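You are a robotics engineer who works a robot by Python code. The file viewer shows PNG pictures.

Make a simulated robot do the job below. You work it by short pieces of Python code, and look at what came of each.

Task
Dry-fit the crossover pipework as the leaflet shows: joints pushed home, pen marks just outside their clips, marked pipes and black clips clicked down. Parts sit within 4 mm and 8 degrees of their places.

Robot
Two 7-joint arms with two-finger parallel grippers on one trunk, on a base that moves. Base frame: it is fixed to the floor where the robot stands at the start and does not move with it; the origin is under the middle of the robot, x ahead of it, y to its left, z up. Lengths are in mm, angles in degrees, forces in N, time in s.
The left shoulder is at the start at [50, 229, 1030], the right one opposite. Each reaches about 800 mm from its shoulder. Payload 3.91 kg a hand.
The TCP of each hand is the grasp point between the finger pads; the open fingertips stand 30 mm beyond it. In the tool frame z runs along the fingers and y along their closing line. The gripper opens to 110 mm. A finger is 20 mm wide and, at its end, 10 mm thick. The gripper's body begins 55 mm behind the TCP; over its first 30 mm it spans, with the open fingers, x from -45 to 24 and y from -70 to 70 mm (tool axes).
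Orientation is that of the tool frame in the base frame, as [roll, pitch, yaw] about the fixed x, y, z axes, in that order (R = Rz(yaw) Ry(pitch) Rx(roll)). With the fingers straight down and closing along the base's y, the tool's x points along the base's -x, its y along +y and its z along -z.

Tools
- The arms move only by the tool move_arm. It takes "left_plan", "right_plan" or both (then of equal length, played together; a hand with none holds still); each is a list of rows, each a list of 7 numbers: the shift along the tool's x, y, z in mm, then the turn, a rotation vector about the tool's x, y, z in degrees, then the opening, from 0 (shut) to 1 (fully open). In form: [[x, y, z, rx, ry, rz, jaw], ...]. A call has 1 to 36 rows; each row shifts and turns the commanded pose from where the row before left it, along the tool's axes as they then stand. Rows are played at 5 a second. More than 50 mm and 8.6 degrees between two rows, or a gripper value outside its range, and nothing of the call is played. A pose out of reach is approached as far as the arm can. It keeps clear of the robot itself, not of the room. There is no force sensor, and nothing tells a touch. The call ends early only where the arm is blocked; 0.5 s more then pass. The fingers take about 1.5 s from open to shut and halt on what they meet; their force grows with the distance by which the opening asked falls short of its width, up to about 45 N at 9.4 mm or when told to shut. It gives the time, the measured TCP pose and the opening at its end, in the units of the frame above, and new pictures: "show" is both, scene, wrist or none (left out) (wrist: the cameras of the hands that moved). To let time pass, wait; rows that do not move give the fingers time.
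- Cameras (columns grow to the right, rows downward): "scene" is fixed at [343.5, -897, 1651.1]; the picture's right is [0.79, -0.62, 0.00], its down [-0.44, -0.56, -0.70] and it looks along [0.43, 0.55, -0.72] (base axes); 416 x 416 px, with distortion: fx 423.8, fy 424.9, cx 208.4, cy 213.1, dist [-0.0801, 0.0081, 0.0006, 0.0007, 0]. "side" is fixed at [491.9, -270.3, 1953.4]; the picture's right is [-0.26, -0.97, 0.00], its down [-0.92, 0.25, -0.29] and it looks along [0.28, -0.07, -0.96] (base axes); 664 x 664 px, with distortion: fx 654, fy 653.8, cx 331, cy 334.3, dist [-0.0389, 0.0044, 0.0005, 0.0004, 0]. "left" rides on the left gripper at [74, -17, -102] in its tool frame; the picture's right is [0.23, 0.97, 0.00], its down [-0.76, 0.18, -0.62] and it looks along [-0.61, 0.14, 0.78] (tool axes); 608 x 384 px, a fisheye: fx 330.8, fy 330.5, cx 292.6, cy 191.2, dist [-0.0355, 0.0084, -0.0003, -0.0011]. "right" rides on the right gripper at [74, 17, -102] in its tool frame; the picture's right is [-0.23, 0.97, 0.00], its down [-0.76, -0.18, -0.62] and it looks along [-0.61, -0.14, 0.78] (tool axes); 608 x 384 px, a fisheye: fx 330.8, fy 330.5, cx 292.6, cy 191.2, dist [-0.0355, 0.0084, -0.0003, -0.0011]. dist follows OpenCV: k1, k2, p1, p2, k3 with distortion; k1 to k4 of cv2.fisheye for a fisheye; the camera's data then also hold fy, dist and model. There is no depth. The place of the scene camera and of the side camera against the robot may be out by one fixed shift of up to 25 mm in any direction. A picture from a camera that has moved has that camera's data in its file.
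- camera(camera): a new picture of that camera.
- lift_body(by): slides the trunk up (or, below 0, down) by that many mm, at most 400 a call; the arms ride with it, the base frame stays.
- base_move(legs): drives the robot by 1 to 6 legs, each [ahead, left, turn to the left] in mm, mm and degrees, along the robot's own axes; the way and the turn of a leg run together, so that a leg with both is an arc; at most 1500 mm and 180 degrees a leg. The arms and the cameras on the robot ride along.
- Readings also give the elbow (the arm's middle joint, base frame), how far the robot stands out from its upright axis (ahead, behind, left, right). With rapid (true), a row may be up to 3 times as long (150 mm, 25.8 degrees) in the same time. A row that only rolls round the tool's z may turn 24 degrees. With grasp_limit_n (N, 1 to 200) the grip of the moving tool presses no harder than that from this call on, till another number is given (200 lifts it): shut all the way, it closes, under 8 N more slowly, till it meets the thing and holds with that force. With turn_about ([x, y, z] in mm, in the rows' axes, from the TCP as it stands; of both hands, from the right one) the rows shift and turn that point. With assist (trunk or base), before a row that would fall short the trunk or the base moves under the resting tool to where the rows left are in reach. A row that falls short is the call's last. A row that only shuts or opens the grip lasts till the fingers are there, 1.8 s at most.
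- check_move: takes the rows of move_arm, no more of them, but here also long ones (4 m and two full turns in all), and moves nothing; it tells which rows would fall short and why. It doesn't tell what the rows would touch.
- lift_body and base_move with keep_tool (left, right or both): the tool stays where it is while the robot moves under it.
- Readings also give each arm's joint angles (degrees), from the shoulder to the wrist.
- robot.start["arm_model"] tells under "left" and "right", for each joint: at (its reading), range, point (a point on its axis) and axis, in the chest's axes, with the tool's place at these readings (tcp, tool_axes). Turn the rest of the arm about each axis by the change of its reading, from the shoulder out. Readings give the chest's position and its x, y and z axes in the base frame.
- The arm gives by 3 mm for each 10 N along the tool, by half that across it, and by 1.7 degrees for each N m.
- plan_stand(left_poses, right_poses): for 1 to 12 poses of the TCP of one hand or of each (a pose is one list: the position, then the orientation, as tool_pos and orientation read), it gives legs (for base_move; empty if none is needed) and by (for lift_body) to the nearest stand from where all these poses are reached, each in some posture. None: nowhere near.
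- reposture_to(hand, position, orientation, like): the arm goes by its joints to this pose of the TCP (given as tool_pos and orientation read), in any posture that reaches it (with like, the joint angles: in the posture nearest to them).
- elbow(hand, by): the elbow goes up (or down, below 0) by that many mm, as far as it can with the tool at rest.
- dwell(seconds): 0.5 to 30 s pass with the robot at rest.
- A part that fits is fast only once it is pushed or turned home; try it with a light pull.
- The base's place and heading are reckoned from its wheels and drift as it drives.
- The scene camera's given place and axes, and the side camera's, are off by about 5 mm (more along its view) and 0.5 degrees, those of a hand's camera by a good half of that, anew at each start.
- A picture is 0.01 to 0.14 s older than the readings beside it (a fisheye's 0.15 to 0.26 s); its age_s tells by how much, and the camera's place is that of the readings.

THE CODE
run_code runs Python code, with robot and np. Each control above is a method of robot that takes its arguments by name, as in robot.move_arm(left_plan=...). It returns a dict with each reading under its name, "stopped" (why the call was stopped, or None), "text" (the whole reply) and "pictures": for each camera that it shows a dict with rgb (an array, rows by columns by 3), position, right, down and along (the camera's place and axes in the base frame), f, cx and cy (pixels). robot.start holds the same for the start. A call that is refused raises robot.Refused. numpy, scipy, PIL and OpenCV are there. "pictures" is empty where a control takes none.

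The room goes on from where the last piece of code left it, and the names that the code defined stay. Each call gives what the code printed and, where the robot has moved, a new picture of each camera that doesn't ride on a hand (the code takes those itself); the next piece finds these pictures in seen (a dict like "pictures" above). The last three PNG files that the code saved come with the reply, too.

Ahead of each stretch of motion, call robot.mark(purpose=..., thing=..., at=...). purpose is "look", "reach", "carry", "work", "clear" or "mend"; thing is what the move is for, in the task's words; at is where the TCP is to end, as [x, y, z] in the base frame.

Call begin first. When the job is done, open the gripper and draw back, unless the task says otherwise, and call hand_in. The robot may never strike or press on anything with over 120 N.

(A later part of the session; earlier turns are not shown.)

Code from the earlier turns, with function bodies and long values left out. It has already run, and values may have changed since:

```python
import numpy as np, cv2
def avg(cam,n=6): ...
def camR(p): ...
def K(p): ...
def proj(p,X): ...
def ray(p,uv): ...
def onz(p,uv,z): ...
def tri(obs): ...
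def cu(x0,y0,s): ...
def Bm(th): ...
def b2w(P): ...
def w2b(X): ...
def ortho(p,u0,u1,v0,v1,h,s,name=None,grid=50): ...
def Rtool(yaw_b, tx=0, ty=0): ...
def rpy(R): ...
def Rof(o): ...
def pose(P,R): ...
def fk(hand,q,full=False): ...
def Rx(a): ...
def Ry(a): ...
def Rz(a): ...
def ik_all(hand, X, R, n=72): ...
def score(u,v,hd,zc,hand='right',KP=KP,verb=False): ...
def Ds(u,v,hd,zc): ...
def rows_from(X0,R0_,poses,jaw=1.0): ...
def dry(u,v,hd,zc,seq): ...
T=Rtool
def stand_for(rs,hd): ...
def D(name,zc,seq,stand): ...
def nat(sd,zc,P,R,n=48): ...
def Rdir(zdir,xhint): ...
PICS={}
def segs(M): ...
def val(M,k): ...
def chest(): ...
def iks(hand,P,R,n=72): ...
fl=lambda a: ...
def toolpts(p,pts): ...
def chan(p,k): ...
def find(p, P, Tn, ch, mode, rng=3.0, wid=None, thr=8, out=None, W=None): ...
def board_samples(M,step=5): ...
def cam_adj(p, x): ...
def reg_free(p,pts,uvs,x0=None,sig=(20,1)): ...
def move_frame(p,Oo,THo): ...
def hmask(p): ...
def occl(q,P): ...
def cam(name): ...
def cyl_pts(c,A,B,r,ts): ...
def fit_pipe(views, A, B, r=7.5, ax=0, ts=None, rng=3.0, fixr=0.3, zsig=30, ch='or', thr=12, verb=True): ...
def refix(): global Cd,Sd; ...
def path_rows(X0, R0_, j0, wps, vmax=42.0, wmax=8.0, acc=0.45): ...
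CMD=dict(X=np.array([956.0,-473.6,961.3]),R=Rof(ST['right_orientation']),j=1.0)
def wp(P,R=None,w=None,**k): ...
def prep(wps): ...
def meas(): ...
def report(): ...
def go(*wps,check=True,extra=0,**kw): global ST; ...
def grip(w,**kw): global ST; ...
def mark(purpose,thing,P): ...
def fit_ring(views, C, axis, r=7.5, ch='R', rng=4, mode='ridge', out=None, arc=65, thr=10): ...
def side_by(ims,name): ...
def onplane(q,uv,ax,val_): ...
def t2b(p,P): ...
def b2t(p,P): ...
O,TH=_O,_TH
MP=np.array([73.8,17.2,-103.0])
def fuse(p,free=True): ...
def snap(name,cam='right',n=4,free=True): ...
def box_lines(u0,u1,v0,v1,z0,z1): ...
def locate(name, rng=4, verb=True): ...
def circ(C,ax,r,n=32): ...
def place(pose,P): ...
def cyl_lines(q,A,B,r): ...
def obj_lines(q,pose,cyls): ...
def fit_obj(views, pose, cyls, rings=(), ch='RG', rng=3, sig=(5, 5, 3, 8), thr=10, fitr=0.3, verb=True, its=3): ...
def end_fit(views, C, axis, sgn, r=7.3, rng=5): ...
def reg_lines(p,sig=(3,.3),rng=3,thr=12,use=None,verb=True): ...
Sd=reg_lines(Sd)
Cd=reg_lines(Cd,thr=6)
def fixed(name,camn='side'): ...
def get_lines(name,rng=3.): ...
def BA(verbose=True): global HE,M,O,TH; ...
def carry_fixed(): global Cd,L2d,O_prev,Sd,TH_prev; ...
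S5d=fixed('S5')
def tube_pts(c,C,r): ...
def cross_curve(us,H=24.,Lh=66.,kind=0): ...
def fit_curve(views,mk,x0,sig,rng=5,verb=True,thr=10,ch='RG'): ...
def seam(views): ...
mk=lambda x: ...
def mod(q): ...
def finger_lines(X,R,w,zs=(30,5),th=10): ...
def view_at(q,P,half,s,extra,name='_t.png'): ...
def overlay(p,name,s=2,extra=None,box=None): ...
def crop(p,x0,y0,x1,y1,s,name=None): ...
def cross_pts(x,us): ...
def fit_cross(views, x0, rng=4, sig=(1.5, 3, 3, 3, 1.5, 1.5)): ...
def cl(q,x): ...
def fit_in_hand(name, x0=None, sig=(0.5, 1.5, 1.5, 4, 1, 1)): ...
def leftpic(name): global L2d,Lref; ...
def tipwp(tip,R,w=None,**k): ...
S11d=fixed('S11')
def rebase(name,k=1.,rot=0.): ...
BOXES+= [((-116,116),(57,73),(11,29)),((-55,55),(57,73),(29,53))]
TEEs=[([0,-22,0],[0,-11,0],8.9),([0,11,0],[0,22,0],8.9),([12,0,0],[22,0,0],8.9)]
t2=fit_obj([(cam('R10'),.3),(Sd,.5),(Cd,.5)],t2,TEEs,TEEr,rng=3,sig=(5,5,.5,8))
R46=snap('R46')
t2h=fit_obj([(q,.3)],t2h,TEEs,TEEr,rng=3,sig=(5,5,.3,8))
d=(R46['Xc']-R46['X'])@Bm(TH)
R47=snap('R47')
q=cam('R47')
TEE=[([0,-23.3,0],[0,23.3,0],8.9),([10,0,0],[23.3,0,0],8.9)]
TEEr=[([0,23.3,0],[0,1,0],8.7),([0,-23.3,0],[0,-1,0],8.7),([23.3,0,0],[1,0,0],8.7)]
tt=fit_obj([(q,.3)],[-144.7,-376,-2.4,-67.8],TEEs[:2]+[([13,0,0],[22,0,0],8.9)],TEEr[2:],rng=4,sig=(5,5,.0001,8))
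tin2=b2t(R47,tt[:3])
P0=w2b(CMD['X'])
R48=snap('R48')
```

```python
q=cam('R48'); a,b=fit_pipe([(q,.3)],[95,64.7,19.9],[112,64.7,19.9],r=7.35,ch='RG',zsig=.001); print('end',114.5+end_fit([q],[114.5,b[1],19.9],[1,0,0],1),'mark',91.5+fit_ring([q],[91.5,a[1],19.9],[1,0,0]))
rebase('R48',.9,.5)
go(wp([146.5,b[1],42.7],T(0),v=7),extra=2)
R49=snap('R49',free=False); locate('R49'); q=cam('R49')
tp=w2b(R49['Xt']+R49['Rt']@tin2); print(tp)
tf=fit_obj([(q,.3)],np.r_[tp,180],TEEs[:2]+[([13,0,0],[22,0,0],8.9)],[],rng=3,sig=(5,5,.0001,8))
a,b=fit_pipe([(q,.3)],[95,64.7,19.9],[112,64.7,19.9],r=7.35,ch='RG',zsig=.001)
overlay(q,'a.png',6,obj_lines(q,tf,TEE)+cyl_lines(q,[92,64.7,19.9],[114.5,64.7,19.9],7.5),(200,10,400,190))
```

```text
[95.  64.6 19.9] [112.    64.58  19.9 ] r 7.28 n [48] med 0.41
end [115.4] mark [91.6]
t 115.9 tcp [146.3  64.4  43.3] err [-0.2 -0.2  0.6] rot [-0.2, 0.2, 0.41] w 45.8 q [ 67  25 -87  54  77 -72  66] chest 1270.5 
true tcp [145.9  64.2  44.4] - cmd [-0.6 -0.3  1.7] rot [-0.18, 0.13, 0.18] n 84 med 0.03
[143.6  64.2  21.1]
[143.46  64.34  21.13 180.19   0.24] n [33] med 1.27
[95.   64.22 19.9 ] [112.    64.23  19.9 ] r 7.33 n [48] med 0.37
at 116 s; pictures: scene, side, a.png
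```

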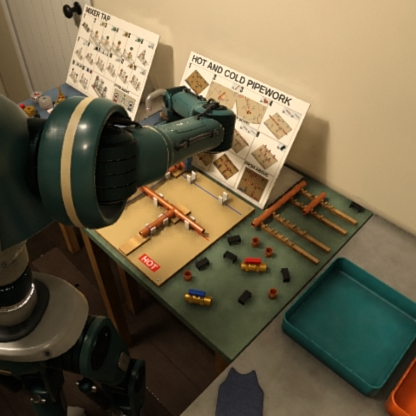

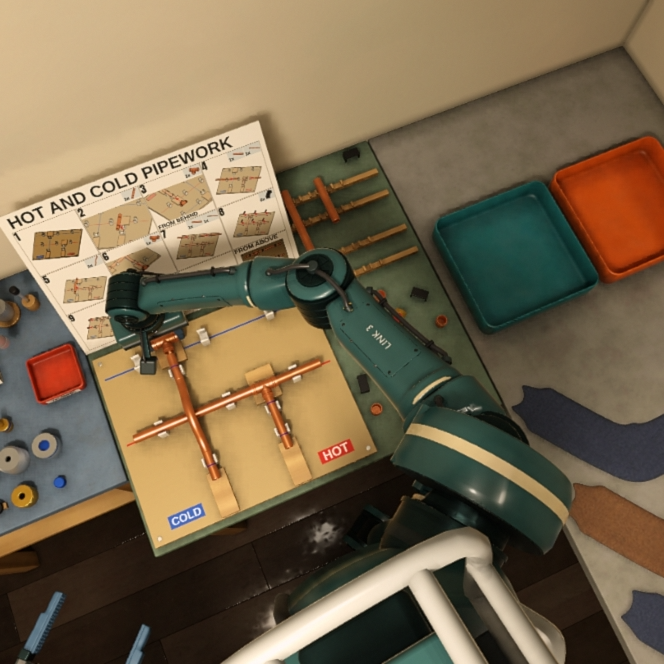

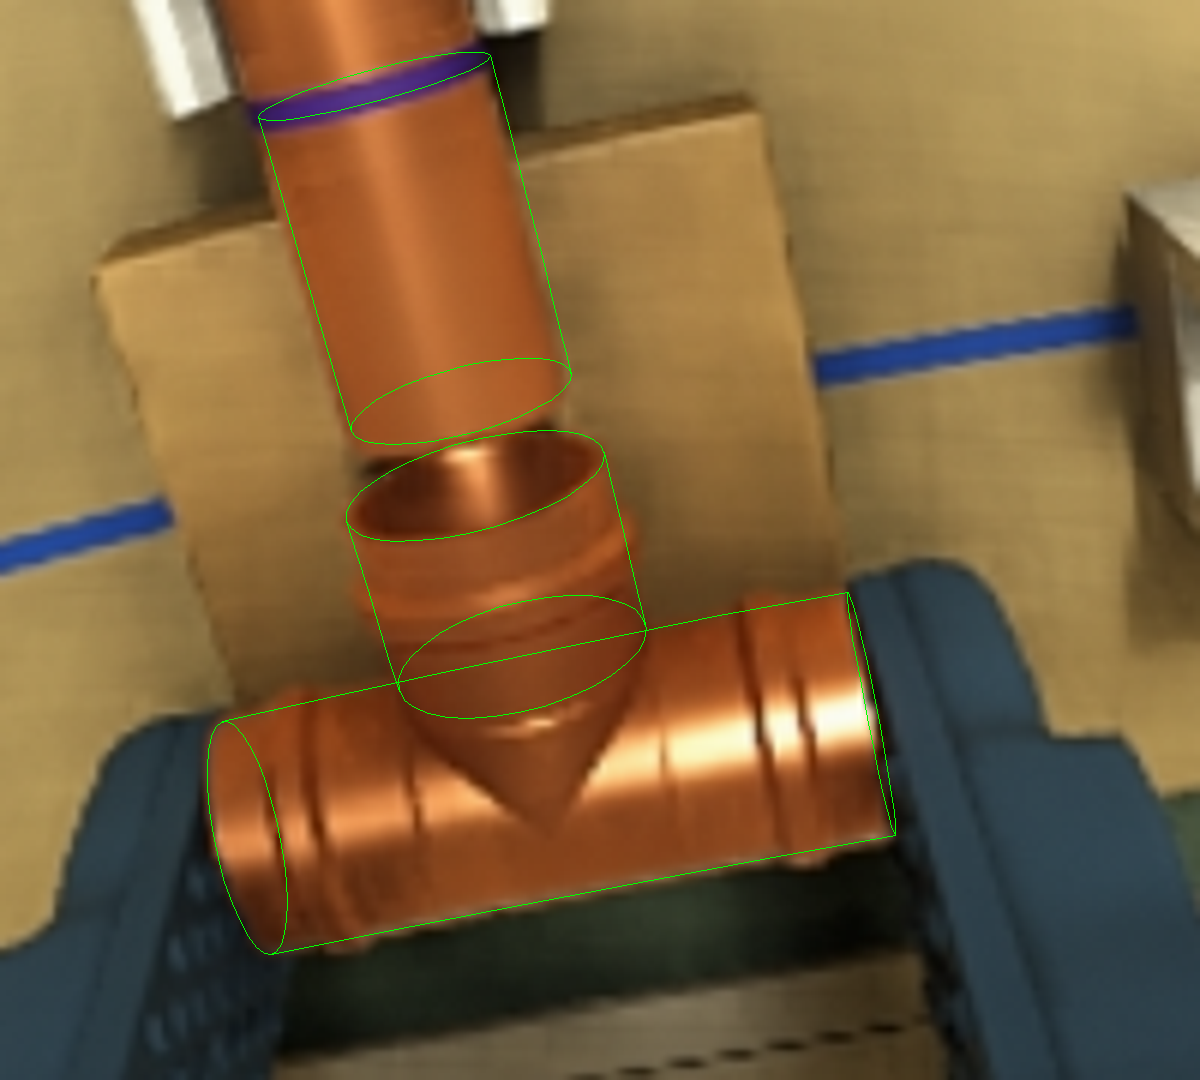

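```python
mark('work','second tee',[126.8,64.6,44.4])
go(wp([143,64.6,44.3],v=5,b=1),wp([122.8,64.6,44.3],v=6),extra=2)
R50=snap('R50',free=False); z1=locate('R50')
assert z1[0]<128.5
go(wp([z1[0]+2.0,64.6,44.4],v=5),extra=2)
R51=snap('R51',free=False); locate('R51'); q=cam('R51')
tf=fit_obj([(q,.3)],[125.2,64.4,19.9,180],TEEs[:2]+[([13,0,0],[22,0,0],8.9)],[],rng=3,sig=(5,5,.0001,8))
overlay(q,'a.png',6,obj_lines(q,tf,TEE),(200,10,400,190))
```

```text
t 117.4 tcp [126.6  64.7  45.3] err [3.8 0.1 1. ] rot [-0.1, -0.2, -0.09] w 45.8 q [ 67  28 -88  62  75 -73  72] chest 1270.2 
true tcp [126.5  64.6  44.5] - cmd [3.7 0.  0.2] rot [-0.09, -0.63, 0.08] n 79 med 0.05
t 118.3 tcp [129.1  64.1  42.9] err [ 0.6 -0.5 -1.5] rot [-0.2, 0.4, 0.11] w 45.8 q [ 66  27 -87  60  76 -73  70] chest 1270.6 
true tcp [128.   64.6  43.8] - cmd [-0.5 -0.  -0.6] rot [-0.13, 0.11, 0.07] n 78 med 0.05
[125.81  64.44  19.9  179.98   0.13] n [31] med 0.77
at 118 s; pictures: scene, side, a.png
```

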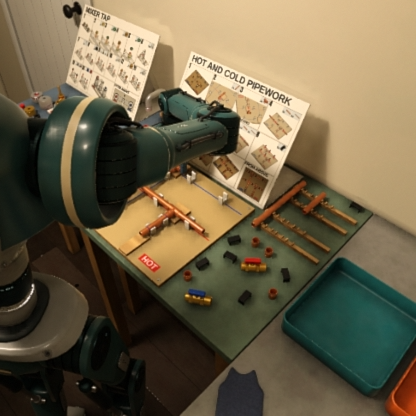

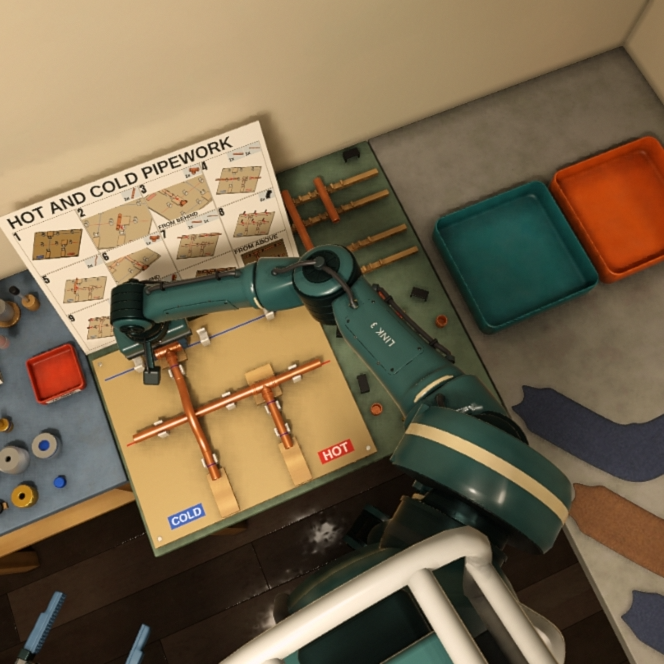

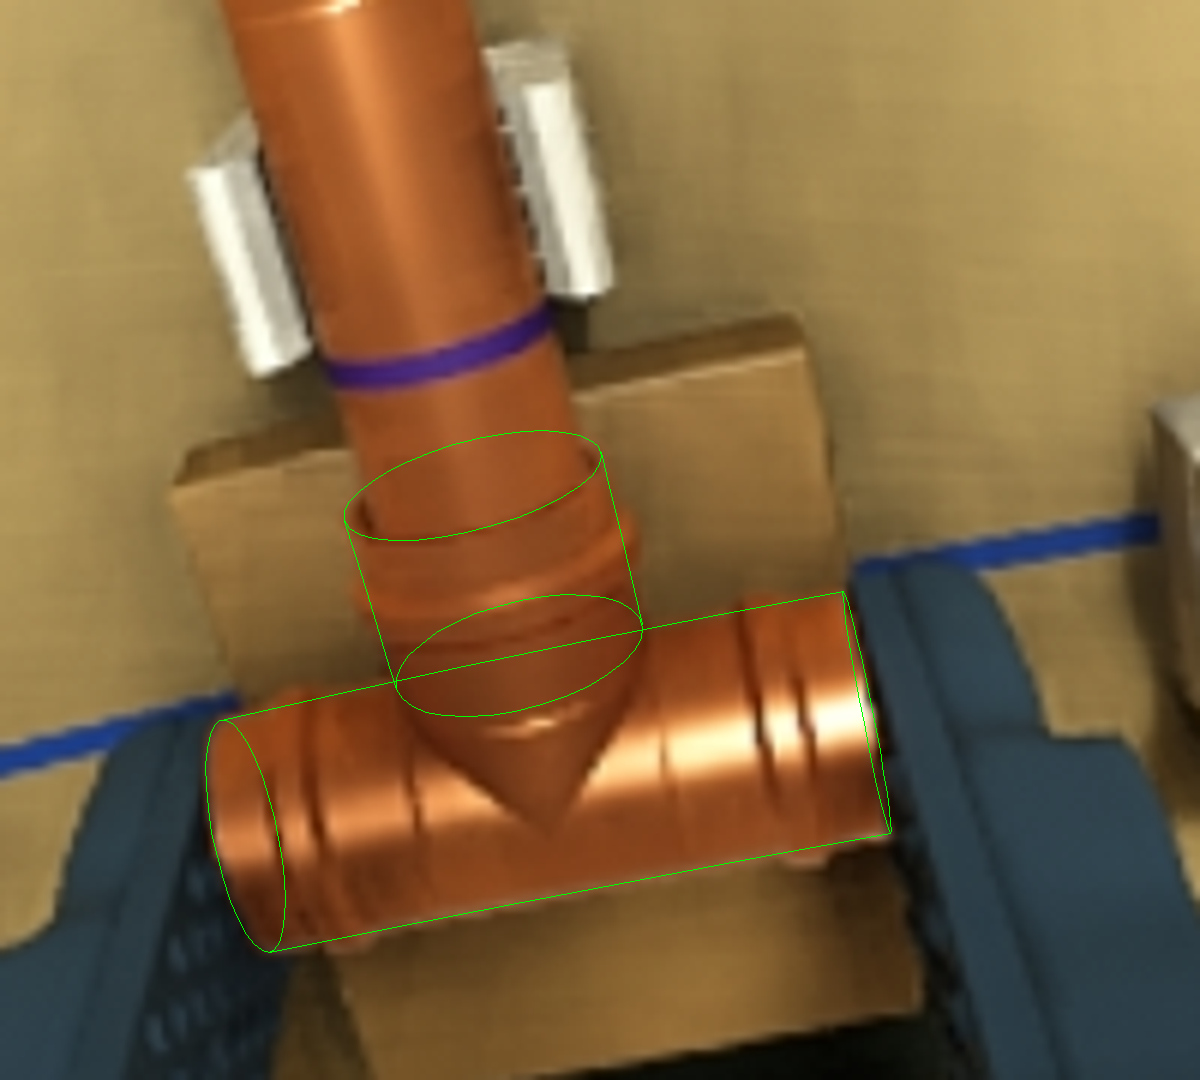

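```python
for n in('R48','R49','R50','R51'):
    q=dict(cam(n)); q.pop('mask',None); m=91.5+fit_ring([q],[91.5,64.4,19.9],[1,0,0]); print(n,'mark',m.round(2).tolist(),end=' ')
    if n in('R50','R51'): fit_obj([(q,.3)],[125.2,64.4,19.9,180],TEEs[:2]+[([13,0,0],[22,0,0],8.9)],[],rng=3,sig=(5,5,.0001,8))
    else: print()
for n in('R14','R15'):
    locate(n); q=dict(cam(n)); q.pop('mask',None); m=-33+fit_ring([q],[-33,-64.7,19.9],[1,0,0]); print(n,'mark',m.round(2).tolist(),end=' ')
    fit_obj([(q,.3)],[0,-64.7,19.9,180],TEEs[:2],[],rng=3,sig=(5,5,.0001,8))
side_by([crop(R50,220,10,380,170,4.4),crop(R51,220,10,380,170,4.4)],'a.png')
S13d=fixed('S13'); side_by([ortho(S13d,75,160,20,110,19.9,7,None,10),ortho(S5d,-49.3,35.7,-109.4,-19.4,19.9,7,None,10)],'b.png')
```

```text
R48 mark [91.56] 
R49 mark [91.53] 
R50 mark [91.5] [124.97  64.42  19.9  179.9    0.16] n [36] med 0.66
R51 mark [91.52] [125.83  64.41  19.9  179.87   0.13] n [36] med 0.54
true tcp [ -0.2 -64.9  42.5] - cmd [ 4.4 -0.2  1. ] rot [-0.11, -0.43, -0.08] n 53 med 0.01
R14 mark [-33.32] [ -0.58 -64.7   19.9  179.81   0.13] n [23] med 0.39
true tcp [  0.  -64.8  42.4] - cmd [-1.1 -0.1  0.7] rot [-0.16, -0.12, 0.01] n 53 med 0.01
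R15 mark [-33.27] [ -0.42 -64.7   19.9  179.85   0.11] n [23] med 0.38
at 118 s; pictures: a.png, b.png
```

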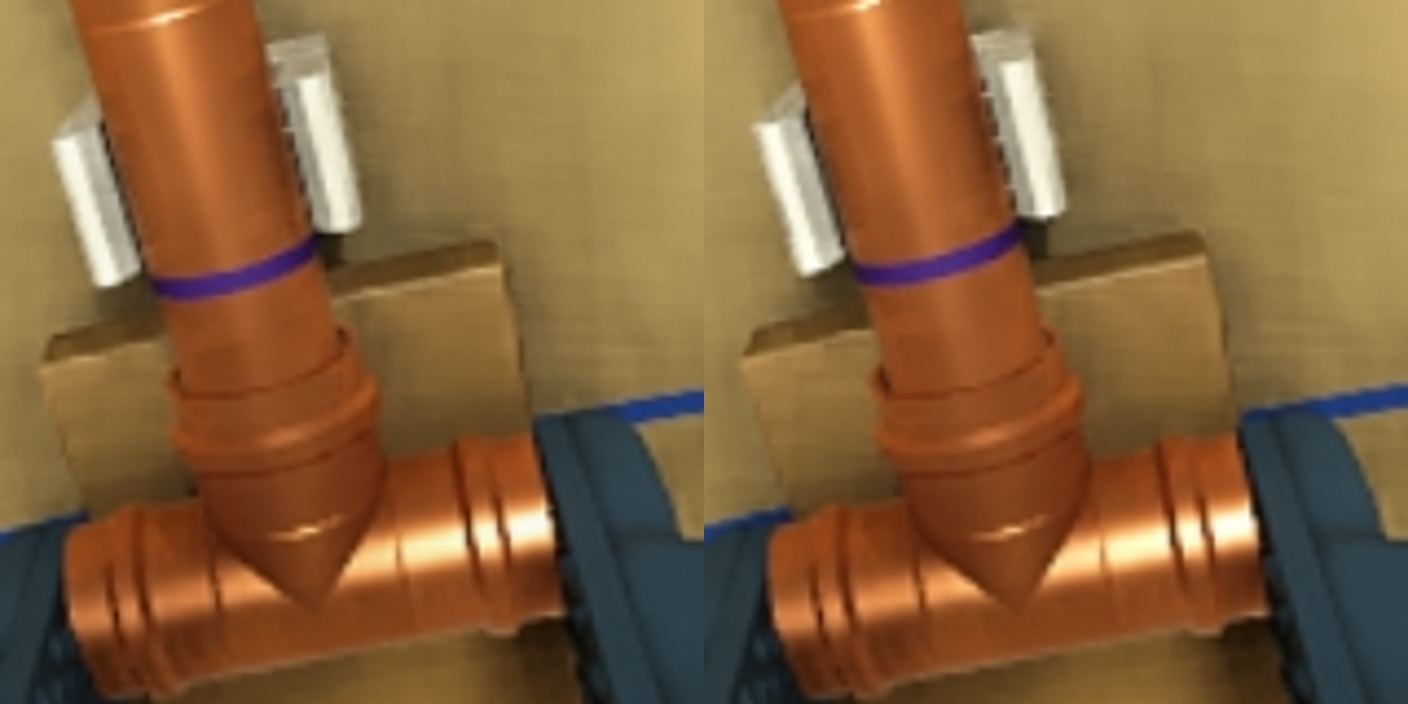

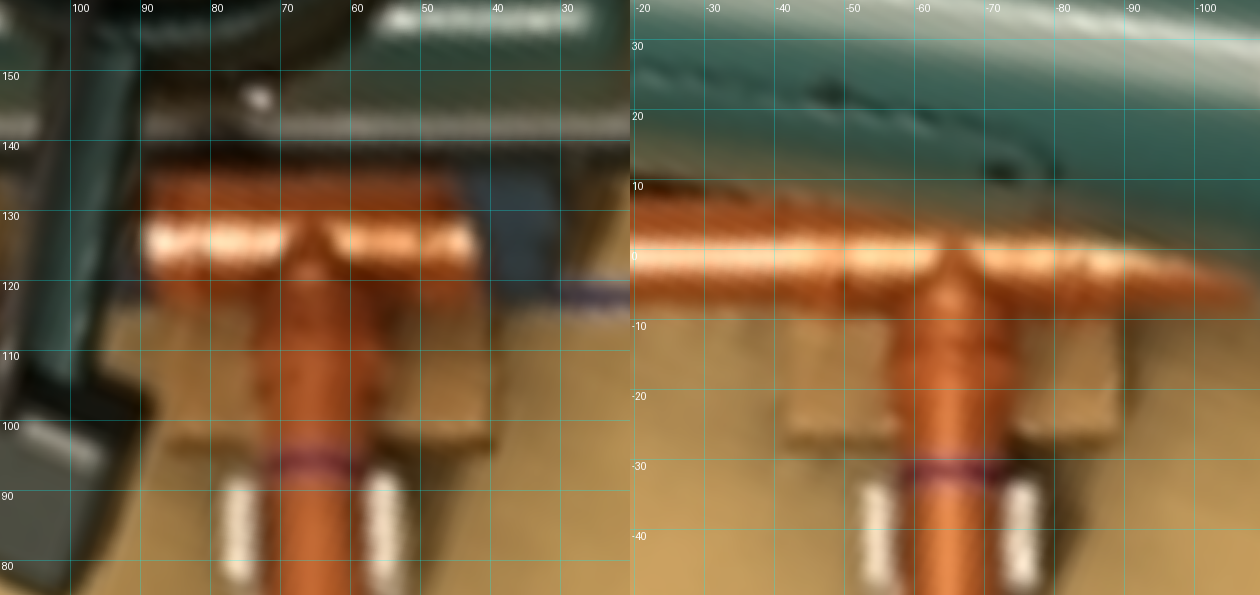

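```python
go(wp([126.3,64.6,44.2],T(0),v=4,b=.5),wp([121.0,64.6,44.2],T(0,0,.7),v=3),extra=2)
def teechk(n):
    q=dict(cam(n)); q.pop('mask',None); m=91.5+fit_ring([q],[91.5,64.4,19.9],[1,0,0]); t=fit_obj([(q,.3)],[125,64.4,19.9,180],TEEs[:2]+[([13,0,0],[22,0,0],8.9)],[],rng=3,sig=(5,5,.0001,8),verb=False); print('mark',m.round(2).tolist(),'tee',t.round(2).tolist(),'gap',round(t[0]-m[0],2))
R52=snap('R52',free=False); z1=locate('R52'); teechk('R52')
go(wp([z1[0]+2.2,64.6,44.2],T(0),v=5),extra=2)
R53=snap('R53',free=False); locate('R53'); teechk('R53')
```

```text
t 119.4 tcp [126.8  64.6  44.3] err [5.8 0.  0.1] rot [0.1, -0.7, -0.19] w 45.8 q [ 66  28 -87  62  75 -73  72] chest 1271.0 
true tcp [126.7  64.7  44.2] - cmd [ 5.7  0.1 -0. ] rot [0.13, -0.98, -0.13] n 78 med 0.04
mark [91.56] tee [124.9, 64.54, 19.9, 179.48] gap 33.34
t 120.3 tcp [127.9  64.5  43.9] err [-1.1 -0.1 -0.3] rot [-0.1, 0.5, -0.09] w 45.8 q [ 66  27 -87  60  76 -73  70] chest 1270.4 
true tcp [128.2  64.8  44. ] - cmd [-0.8  0.2 -0.2] rot [-0.11, 0.07, -0.08] n 78 med 0.06
mark [91.48] tee [126.09, 64.56, 19.9, 179.59] gap 34.61
at 120 s; pictures: scene, side
```

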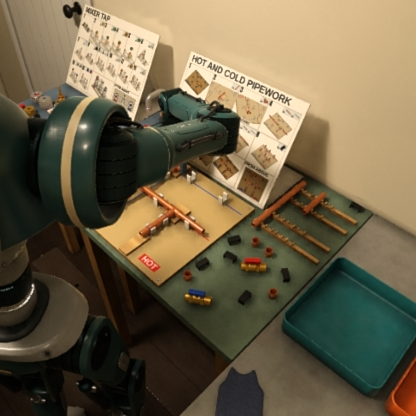

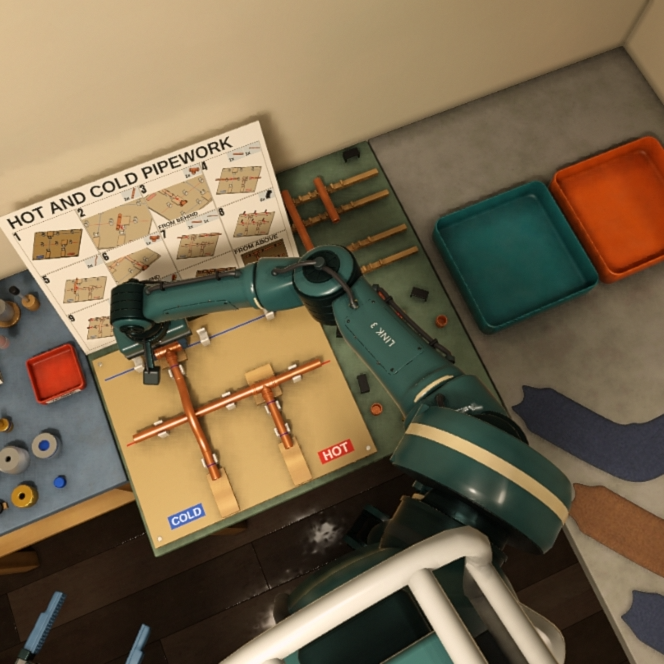

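```python
mark('mend','second tee',[126.5,64.6,44.2])
go(wp([146,64.6,44.3],T(0),v=8))
go(wp([127,64.6,44.3],T(0),v=7,b=1),wp([122.2,64.6,44.3],T(0,0,.5),v=4),extra=2)
R54=snap('R54',free=False); z1=locate('R54'); teechk('R54')
go(wp([z1[0]+2.2,64.6,44.2],T(0),v=5),extra=2)
R55=snap('R55',free=False); locate('R55'); teechk('R55')
```

```text
t 121.2 tcp [144.9  62.6  44.1] err [-1.1 -2.  -0.2] rot [-0.1, 0.5, -0.19] w 45.8 q [ 67  25 -86  55  77 -73  66] chest 1270.3 
t 122.9 tcp [126.9  65.   43.2] err [ 4.7  0.4 -1.1] rot [0.0, -0.5, 0.11] w 45.8 q [ 66  28 -87  62  75 -73  71] chest 1270.7 
true tcp [126.6  64.3  44.1] - cmd [ 4.4 -0.3 -0.2] rot [0.1, -1.11, -0.24] n 78 med 0.06
mark [91.5] tee [124.82, 64.18, 19.9, 179.41] gap 33.32
t 123.7 tcp [126.8  64.9  44.9] err [-1.9  0.3  0.7] rot [-0.1, 0.2, 0.11] w 45.8 q [ 66  27 -86  60  75 -73  70] chest 1270.5 
true tcp [127.5  64.4  44.1] - cmd [-1.2 -0.2 -0.1] rot [-0.06, -0.04, 0.07] n 77 med 0.06
mark [91.51] tee [125.52, 64.25, 19.9, 179.82] gap 34.01
at 124 s; pictures: scene, side
```

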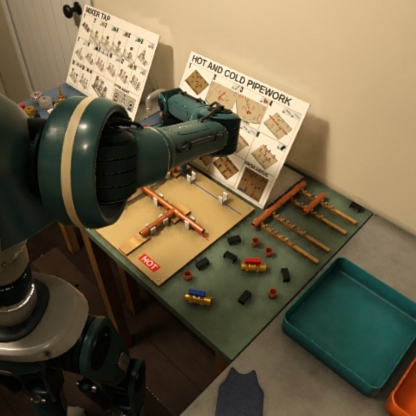

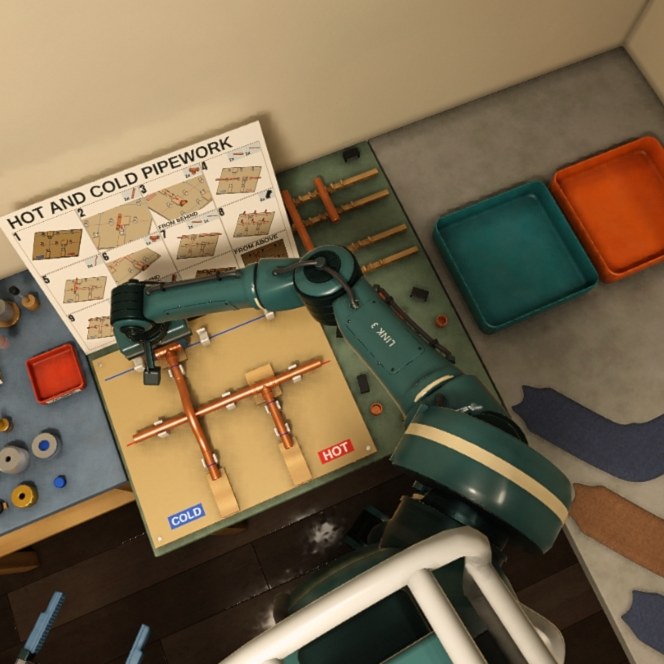

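```python
P0=w2b(CMD['X']); go(wp(P0+[1.2,0,0],v=5),extra=2)
R56=snap('R56',free=False); locate('R56'); teechk('R56')
```

```text
t 124.4 tcp [130.4  65.1  43.8] err [ 0.4  0.5 -0.4] rot [-0.1, 0.1, 0.11] w 45.8 q [ 66  27 -86  60  75 -73  70] chest 1270.6 
true tcp [129.8  64.3  44. ] - cmd [-0.2 -0.3 -0.2] rot [-0.08, -0.01, 0.05] n 79 med 0.04
mark [91.53] tee [124.93, 62.77, 19.9, 175.71] gap 33.4
at 124 s; pictures: scene, side
```

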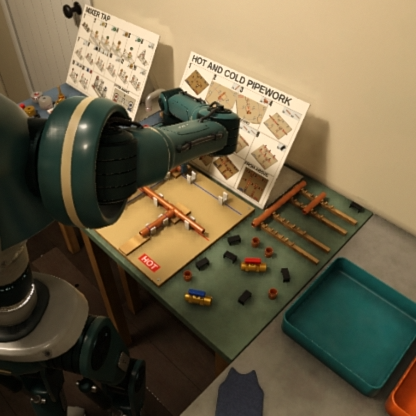

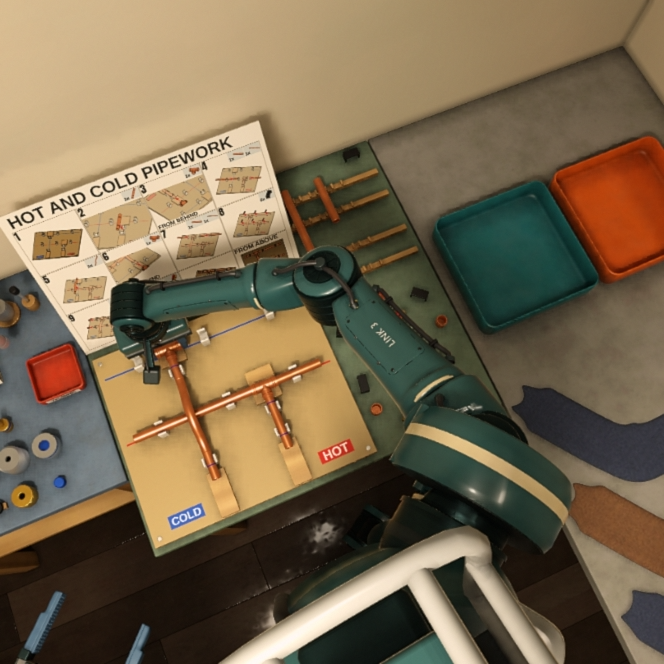

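```python
def teechk(n):
    p=PICS[n]; tp=w2b(p['Xt']+p['Rt']@[2.0,0,24.2])
    q=dict(cam(n)); q.pop('mask',None); m=91.5+fit_ring([q],[91.5,64.4,19.9],[1,0,0]); t=fit_obj([(q,.3)],[tp[0],tp[1],19.9,180],TEEs[:2]+[([13,0,0],[22,0,0],8.9)],[],rng=3,sig=(5,5,.0001,8),verb=False); print('    mark',m.round(2).tolist(),'tee',t.round(2).tolist(),'by hand',tp.round(2).tolist(),'gap',round(t[0]-m[0],2))
teechk('R54'); teechk('R55'); teechk('R56')
go(wp([143,64.7,44.2],T(0),v=8))
k=57
for u in(129.3,127.6,126.2):
    go(wp([u,64.7,44.2],T(0),v=6),extra=2); n='R%d'%k; k+=1; snap(n,free=False); locate(n); teechk(n)
```

```text
mark [91.5] tee [124.82, 64.18, 19.9, 179.41] by hand [124.83, 64.31, 19.85] gap 33.32
    mark [91.51] tee [125.52, 64.25, 19.9, 179.82] by hand [125.54, 64.39, 19.85] gap 34.01
    mark [91.53] tee [127.76, 64.12, 19.9, 179.82] by hand [127.81, 64.25, 19.81] gap 36.23
t 125.3 tcp [143.5  64.8  44. ] err [ 0.5  0.1 -0.2] rot [-0.1, 0.2, 0.11] w 45.8 q [ 66  26 -86  56  76 -73  66] chest 1270.6 
t 126.4 tcp [129.1  64.   43.7] err [-0.2 -0.7 -0.5] rot [-0.1, 0.1, 0.11] w 45.8 q [ 67  27 -88  60  76 -73  70] chest 1268.7 
true tcp [129.6  64.2  44.1] - cmd [ 0.3 -0.5 -0.1] rot [-0.0, -0.13, 0.04] n 78 med 0.06
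    mark [91.5] tee [127.64, 64.02, 19.9, 179.76] by hand [127.66, 64.17, 19.86] gap 36.14
t 127.1 tcp [127.3  64.   42.6] err [-0.3 -0.7 -1.6] rot [-0.2, 0.1, 0.11] w 45.8 q [ 67  27 -88  61  76 -73  71] chest 1268.7 
true tcp [127.8  64.5  43.8] - cmd [ 0.2 -0.2 -0.4] rot [-0.11, -0.08, 0.06] n 78 med 0.05
    mark [91.51] tee [125.59, 64.35, 19.9, 179.85] by hand [125.8, 64.44, 19.57] gap 34.08
t 127.8 tcp [126.6  64.1  43.6] err [ 0.4 -0.6 -0.6] rot [-0.1, 0.1, 0.11] w 45.8 q [ 67  27 -88  61  76 -73  71] chest 1268.7 
true tcp [126.8  64.5  43.7] - cmd [ 0.6 -0.2 -0.5] rot [-0.1, -0.11, 0.05] n 78 med 0.06
    mark [91.54] tee [124.64, 64.44, 19.9, 179.87] by hand [124.87, 64.49, 19.52] gap 33.1
at 128 s; pictures: scene, side
```

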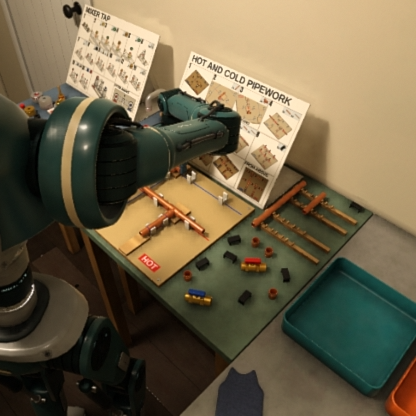

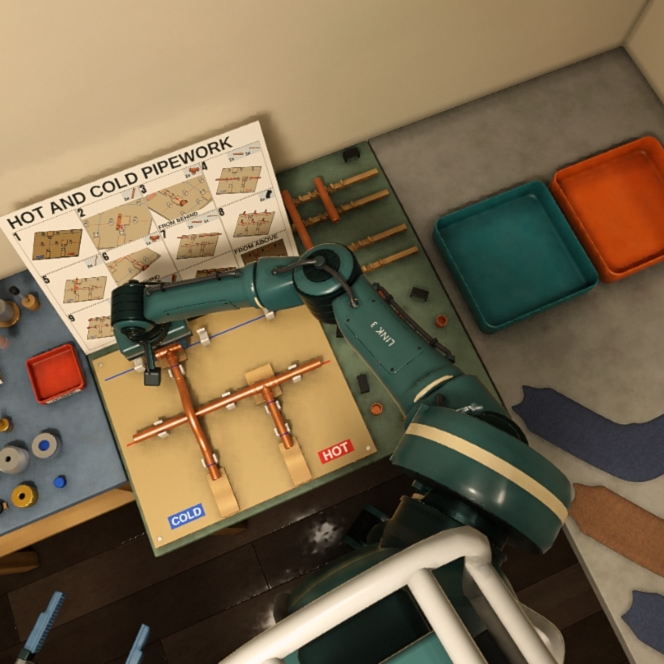

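```python
for nm,a,b in(('hot branch','R8','R9'),('hot tee','R14','R15'),('short','R21','R22'),('long','R29','R30'),('cross','R44','R45'),('tee2 a','R50','R51'),('tee2 b','R52','R53'),('tee2 c','R54','R55'),('tee2 d','R55','R56')):
    print(nm)
    for n in(a,b):
        p=PICS[n]; print('   ',n,'cmd',w2b(p['Xc']),'tool',w2b(p['Xm']),'cam',w2b(p['pos0']-p['R']@MP),'img',w2b(p['Xt']),'age',p['age_s'])
S14d=fixed('S14'); q=dict(cam('R42')); q.pop('mask',None)
print('long end',169+end_fit([S14d,q],[0,169,19.9],[0,1,0],1),'short end',-168.6+end_fit([S14d,S13d,S11d],[0,-168.6,19.9],[0,1,0],-1))
ortho(S14d,-130,40,-190,190,19.9,3.8,'a.png',10)
```

```text
hot branch
    R8 cmd [-63.5 -65.1  34.8] tool [-63.8 -65.9  42.3] cam [-61.8 -64.   43.2] img [-63.1 -65.1  42.4] age 0.179
    R9 cmd [-63.3 -65.1  45. ] tool [-63.8 -65.9  42.3] cam [-61.8 -64.1  43.2] img [-63.1 -65.1  42.5] age 0.178
hot tee
    R14 cmd [ -4.6 -64.7  41.5] tool [ -1.5 -65.3  42.1] cam [ -2.2 -65.9  42.1] img [ -0.2 -64.9  42.5] age 0.187
    R15 cmd [  1.1 -64.7  41.7] tool [ -0.4 -64.8  43.1] cam [ -0.3 -64.4  42.4] img [  0.  -64.8  42.4] age 0.186
short
    R21 cmd [   0.2 -157.8   41.9] tool [  -0.2 -162.1   42. ] cam [  -0.1 -160.8   41.7] img [   0.4 -161.7   41.3] age 0.165
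    R22 cmd [   0.2 -163.4   41.9] tool [   0.1 -163.7   42.5] cam [   0.7 -162.9   40.7] img [   0.3 -161.9   41.2] age 0.164
long
    R29 cmd [ 0.5 73.8 42.8] tool [-0.9 78.1 44. ] cam [-0.9 78.4 43.9] img [-0.5 78.  43.1] age 0.175
    R30 cmd [ 0.  79.8 43. ] tool [ 0.  78.  44.9] cam [-1.8 79.4 43.7] img [-0.6 78.1 43. ] age 0.173
cross
    R44 cmd [-1.2 64.7 55.5] tool [-1.3 63.8 63.3] cam [-0.4 66.2 62.5] img [-0.3 65.5 63. ] age 0.183
    R45 cmd [-1.2 64.7 66.2] tool [-1.3 63.7 63.3] cam [-0.3 66.1 62.4] img [-0.4 65.4 63. ] age 0.181
tee2 a
    R50 cmd [122.8  64.6  44.3] tool [126.6  64.7  45.3] cam [126.7  65.7  45.2] img [126.5  64.6  44.5] age 0.189
    R51 cmd [128.5  64.6  44.4] tool [129.1  64.1  42.9] cam [129.4  65.5  44.2] img [128.   64.6  43.8] age 0.187
tee2 b
    R52 cmd [121.   64.6  44.2] tool [126.8  64.6  44.3] cam [125.8  64.9  45.1] img [126.7  64.7  44.2] age 0.185
    R53 cmd [128.9  64.6  44.2] tool [127.9  64.5  43.9] cam [128.3  64.7  44. ] img [128.2  64.8  44. ] age 0.184
tee2 c
    R54 cmd [122.2  64.6  44.3] tool [126.9  65.   43.2] cam [126.7  64.2  44.1] img [126.6  64.3  44.1] age 0.163
    R55 cmd [128.8  64.6  44.2] tool [126.8  64.9  44.9] cam [126.8  65.2  44.1] img [127.5  64.4  44.1] age 0.178
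tee2 d
    R55 cmd [128.8  64.6  44.2] tool [126.8  64.9  44.9] cam [126.8  65.2  44.1] img [127.5  64.4  44.1] age 0.178
    R56 cmd [130.   64.6  44.2] tool [130.4  65.1  43.8] cam [130.   65.   43.2] img [129.8  64.3  44. ] age 0.177
long end [169.8 169.7] short end [-170.2 -170.3 -170.4]
at 128 s; pictures: a.png
```

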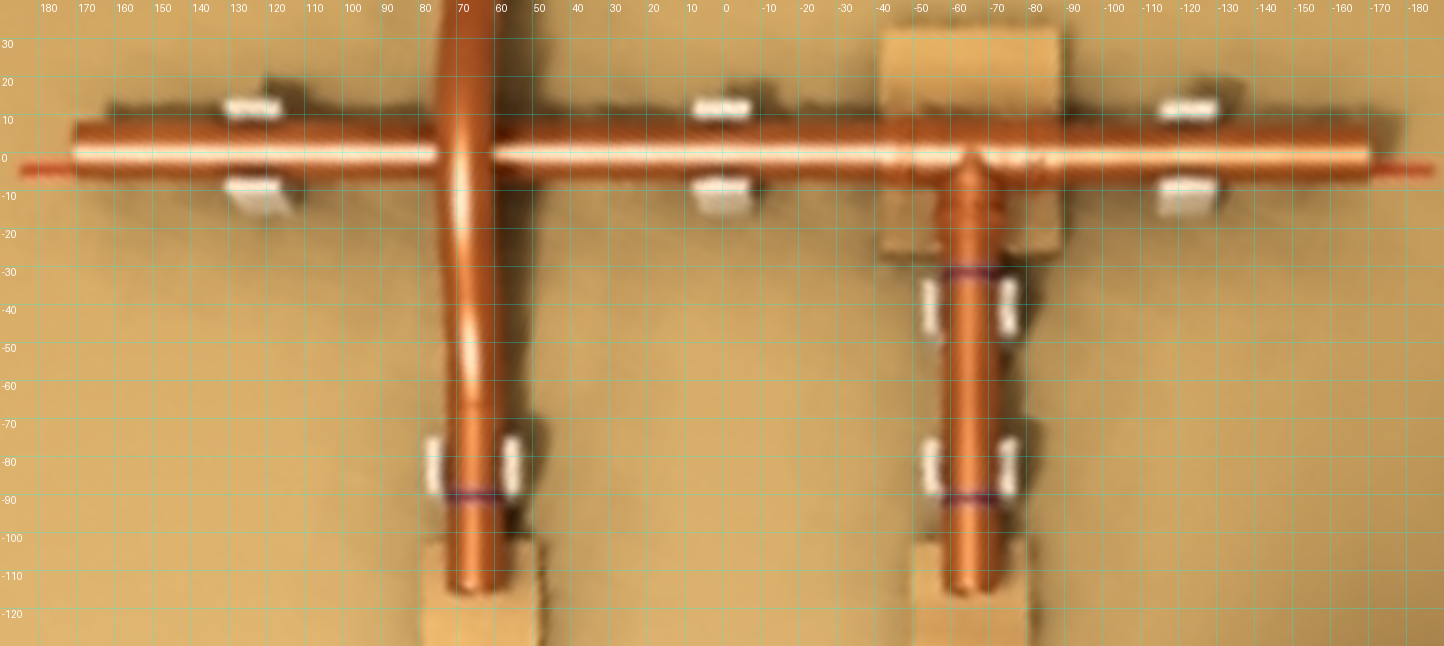

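```python
mark('work','second tee',[126.7,64.6,44])
def probe(P,R=None,ex=3,v=4):
    global k
    go(wp(P,R,v=v),extra=ex); n='R%d'%k; k+=1; snap(n,free=False); return n,locate(n)
for P,R in(([123.0,64.6,43.9],T(0,0,.4)),([126.6,64.6,43.9],T(0)),([127.4,64.6,43.9],T(0))):
    n,z1=probe(P,R); teechk(n)
```

```text
t 128.9 tcp [126.6  63.8  43.7] err [ 3.6 -0.8 -0.2] rot [-0.0, -0.2, -0.09] w 45.8 q [ 67  28 -88  62  76 -73  71] chest 1269.3 
true tcp [126.7  64.1  43.9] - cmd [ 3.7 -0.5 -0. ] rot [0.13, -0.55, -0.08] n 78 med 0.06
    mark [91.49] tee [124.65, 63.94, 19.9, 179.58] by hand [124.75, 64.11, 19.68] gap 33.17
t 130.0 tcp [126.6  64.   43.6] err [-0.  -0.6 -0.3] rot [-0.1, 0.2, -0.19] w 45.8 q [ 67  27 -88  61  76 -73  71] chest 1269.2 
true tcp [126.7  64.   43.9] - cmd [ 0.1 -0.6 -0. ] rot [0.05, -0.08, -0.08] n 78 med 0.06
    mark [91.46] tee [124.66, 63.91, 19.9, 179.68] by hand [124.78, 64.05, 19.68] gap 33.2
t 130.9 tcp [126.7  64.   43.6] err [-0.7 -0.6 -0.3] rot [-0.1, 0.3, -0.19] w 45.8 q [ 67  27 -88  61  76 -73  71] chest 1269.2 
true tcp [126.8  64.   43.9] - cmd [-0.6 -0.6  0. ] rot [0.05, -0.06, -0.1] n 78 med 0.06
    mark [91.47] tee [124.7, 63.86, 19.9, 179.68] by hand [124.78, 64.01, 19.71] gap 33.23
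at 131 s; pictures: scene, side
```

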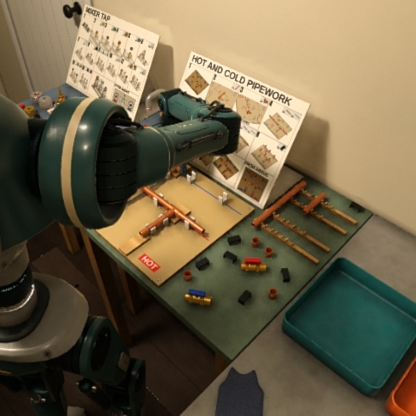

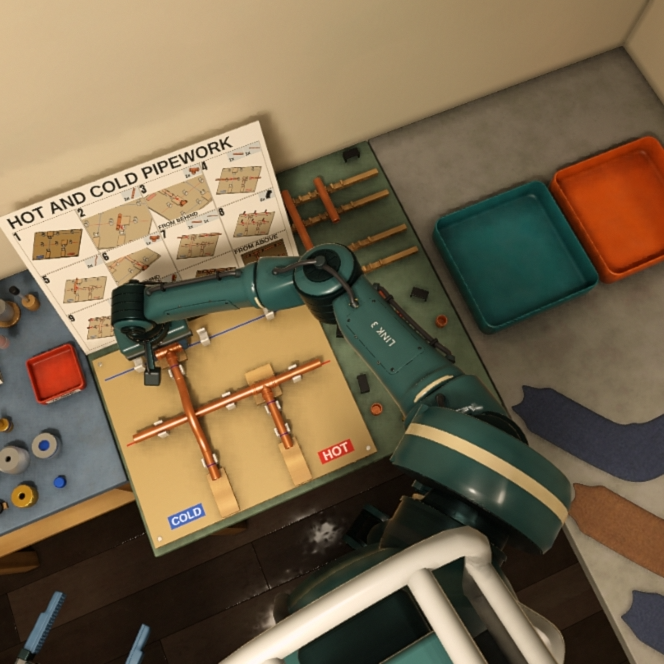

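```python
grip(0,grasp_limit_n=2)
n,z1=probe([129.8,64.6,43.9],T(0),ex=3); 
q=dict(cam(n)); q.pop('mask',None)
for u0 in(124.7,127.5): fit_obj([(q,.3)],[u0,64,19.9,180],TEEs[:2]+[([13,0,0],[22,0,0],8.9)],[],rng=3,sig=(5,5,.0001,8))
side_by([crop(PICS['R%d'%(k-2)],220,10,380,170,4.4),crop(PICS[n],220,10,380,170,4.4)],'a.png')
```

```text
t 131.4 tcp [126.7  64.   43.6] err [-0.7 -0.6 -0.3] rot [-0.1, 0.3, -0.19] w 45.8 q [ 67  27 -88  61  76 -73  71] chest 1269.2 
t 132.3 tcp [129.   64.4  44.7] err [-0.8 -0.2  0.8] rot [-0.1, 0.2, -0.19] w 45.8 q [ 67  27 -88  60  76 -73  70] chest 1269.2 
true tcp [129.7  64.2  43.8] - cmd [-0.1 -0.4 -0.1] rot [0.02, -0.06, -0.13] n 78 med 0.05
[124.7   62.    19.9  173.54   0.11] n [9] med 0.54
[127.56  64.05  19.9  179.52   0.13] n [35] med 0.54
at 132 s; pictures: scene, side, a.png
```

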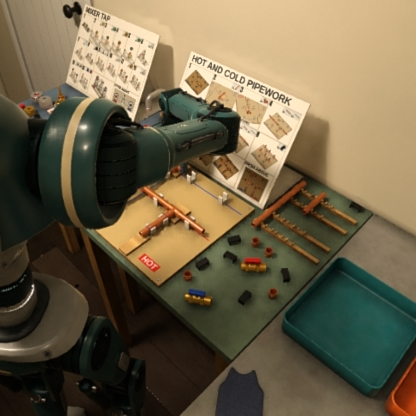

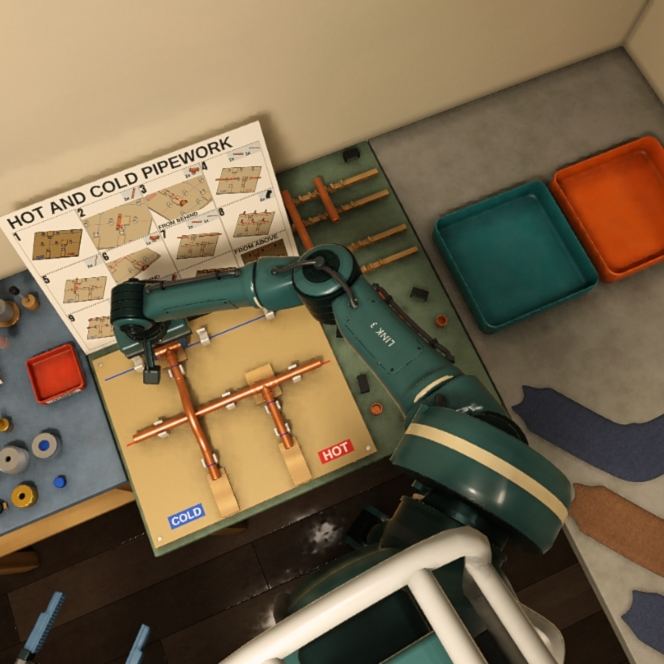

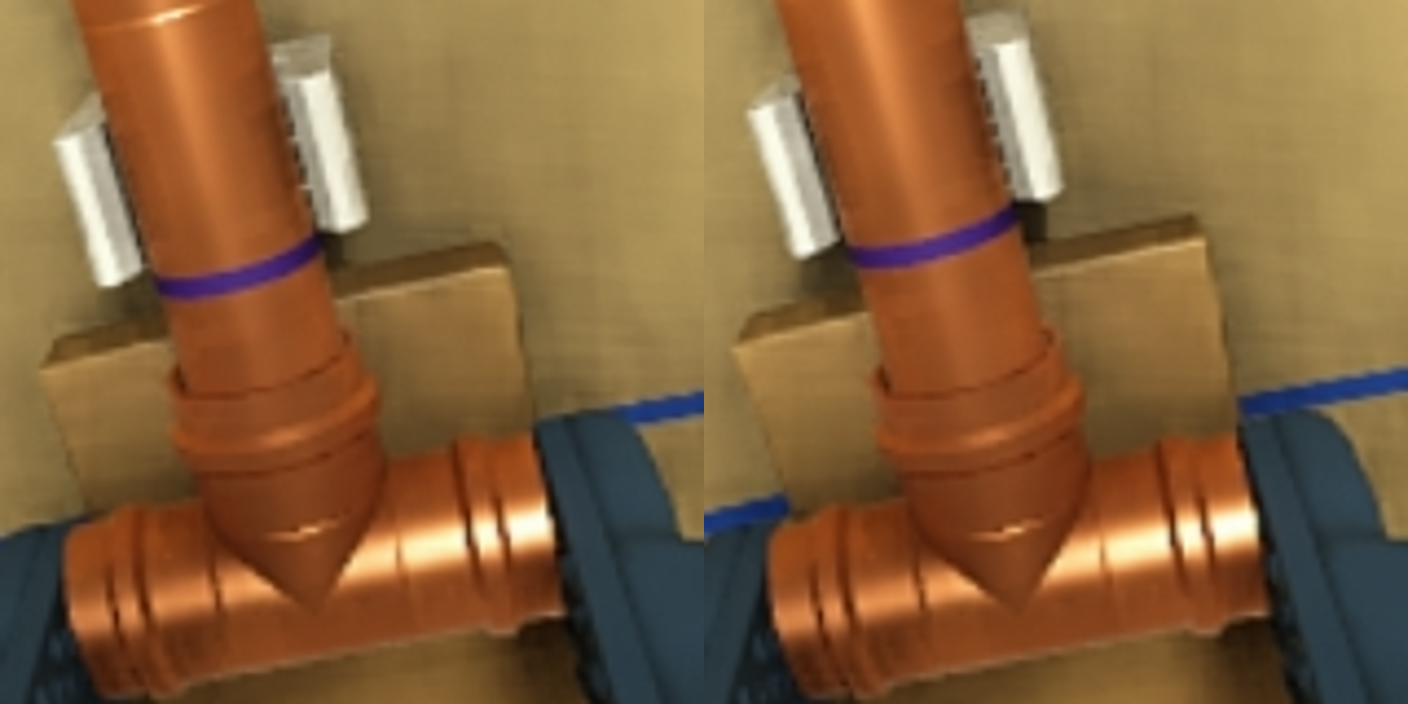

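```python
go(wp([143,64.8,44.1],T(0),v=8),grasp_limit_n=200)
go(wp([127,64.8,44.0],T(0),v=7,b=1),wp([122.9,64.8,44.0],T(0,0,.4),v=4),extra=2)
go(wp([126.4,64.6,43.9],T(0),w=50,v=4),extra=2)
grip(0,grasp_limit_n=2)
n='R%d'%k; k+=1; snap(n,free=False); locate(n); teechk(n); n0=n
n,z1=probe([129.4,64.6,43.9],T(0),ex=3)
q=dict(cam(n)); q.pop('mask',None)
for u0 in(124.7,127.2): fit_obj([(q,.3)],[u0,64.3,19.9,180],TEEs[:2]+[([13,0,0],[22,0,0],8.9)],[],rng=3,sig=(5,5,.0001,8))
side_by([crop(PICS[n0],220,10,380,170,4.4),crop(PICS[n],220,10,380,170,4.4)],'a.png')
```

```text
t 133.4 tcp [142.3  64.6  43.1] err [-0.7 -0.2 -1. ] rot [-0.1, 0.3, -0.19] w 46.0 q [ 67  26 -87  56  77 -73  67] chest 1269.2 
t 134.7 tcp [126.   64.4  44.4] err [ 3.1 -0.4  0.4] rot [-0.3, -0.4, -0.29] w 46.0 q [ 67  27 -88  62  75 -73  72] chest 1270.0 
t 135.7 tcp [125.6  64.6  44. ] err [-0.8  0.   0.1] rot [0.2, 0.2, -0.29] w 49.7 q [ 66  27 -87  61  76 -73  71] chest 1267.9 
t 136.5 tcp [125.8  64.9  44.3] err [-0.6  0.3  0.4] rot [-0.1, 0.1, 0.11] w 45.9 q [ 66  27 -87  61  75 -73  71] chest 1267.9 
true tcp [126.5  64.9  43.7] - cmd [ 0.1  0.3 -0.2] rot [-0.04, -0.17, 0.05] n 78 med 0.07
    mark [91.52] tee [124.82, 64.87, 19.9, 179.55] by hand [124.54, 64.88, 19.52] gap 33.3
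t 137.4 tcp [129.   63.5  43.5] err [-0.4 -1.1 -0.4] rot [-0.1, 0.1, 0.11] w 46.1 q [ 67  27 -87  60  76 -73  70] chest 1267.9 
true tcp [129.5  64.3  43.8] - cmd [ 0.1 -0.3 -0.1] rot [-0.03, -0.17, 0.02] n 78 med 0.06
[124.69  63.95  19.9  178.71   0.19] n [8] med 0.49
[127.86  64.24  19.9  179.57   0.13] n [36] med 0.95
at 137 s; pictures: scene, side, a.png
```

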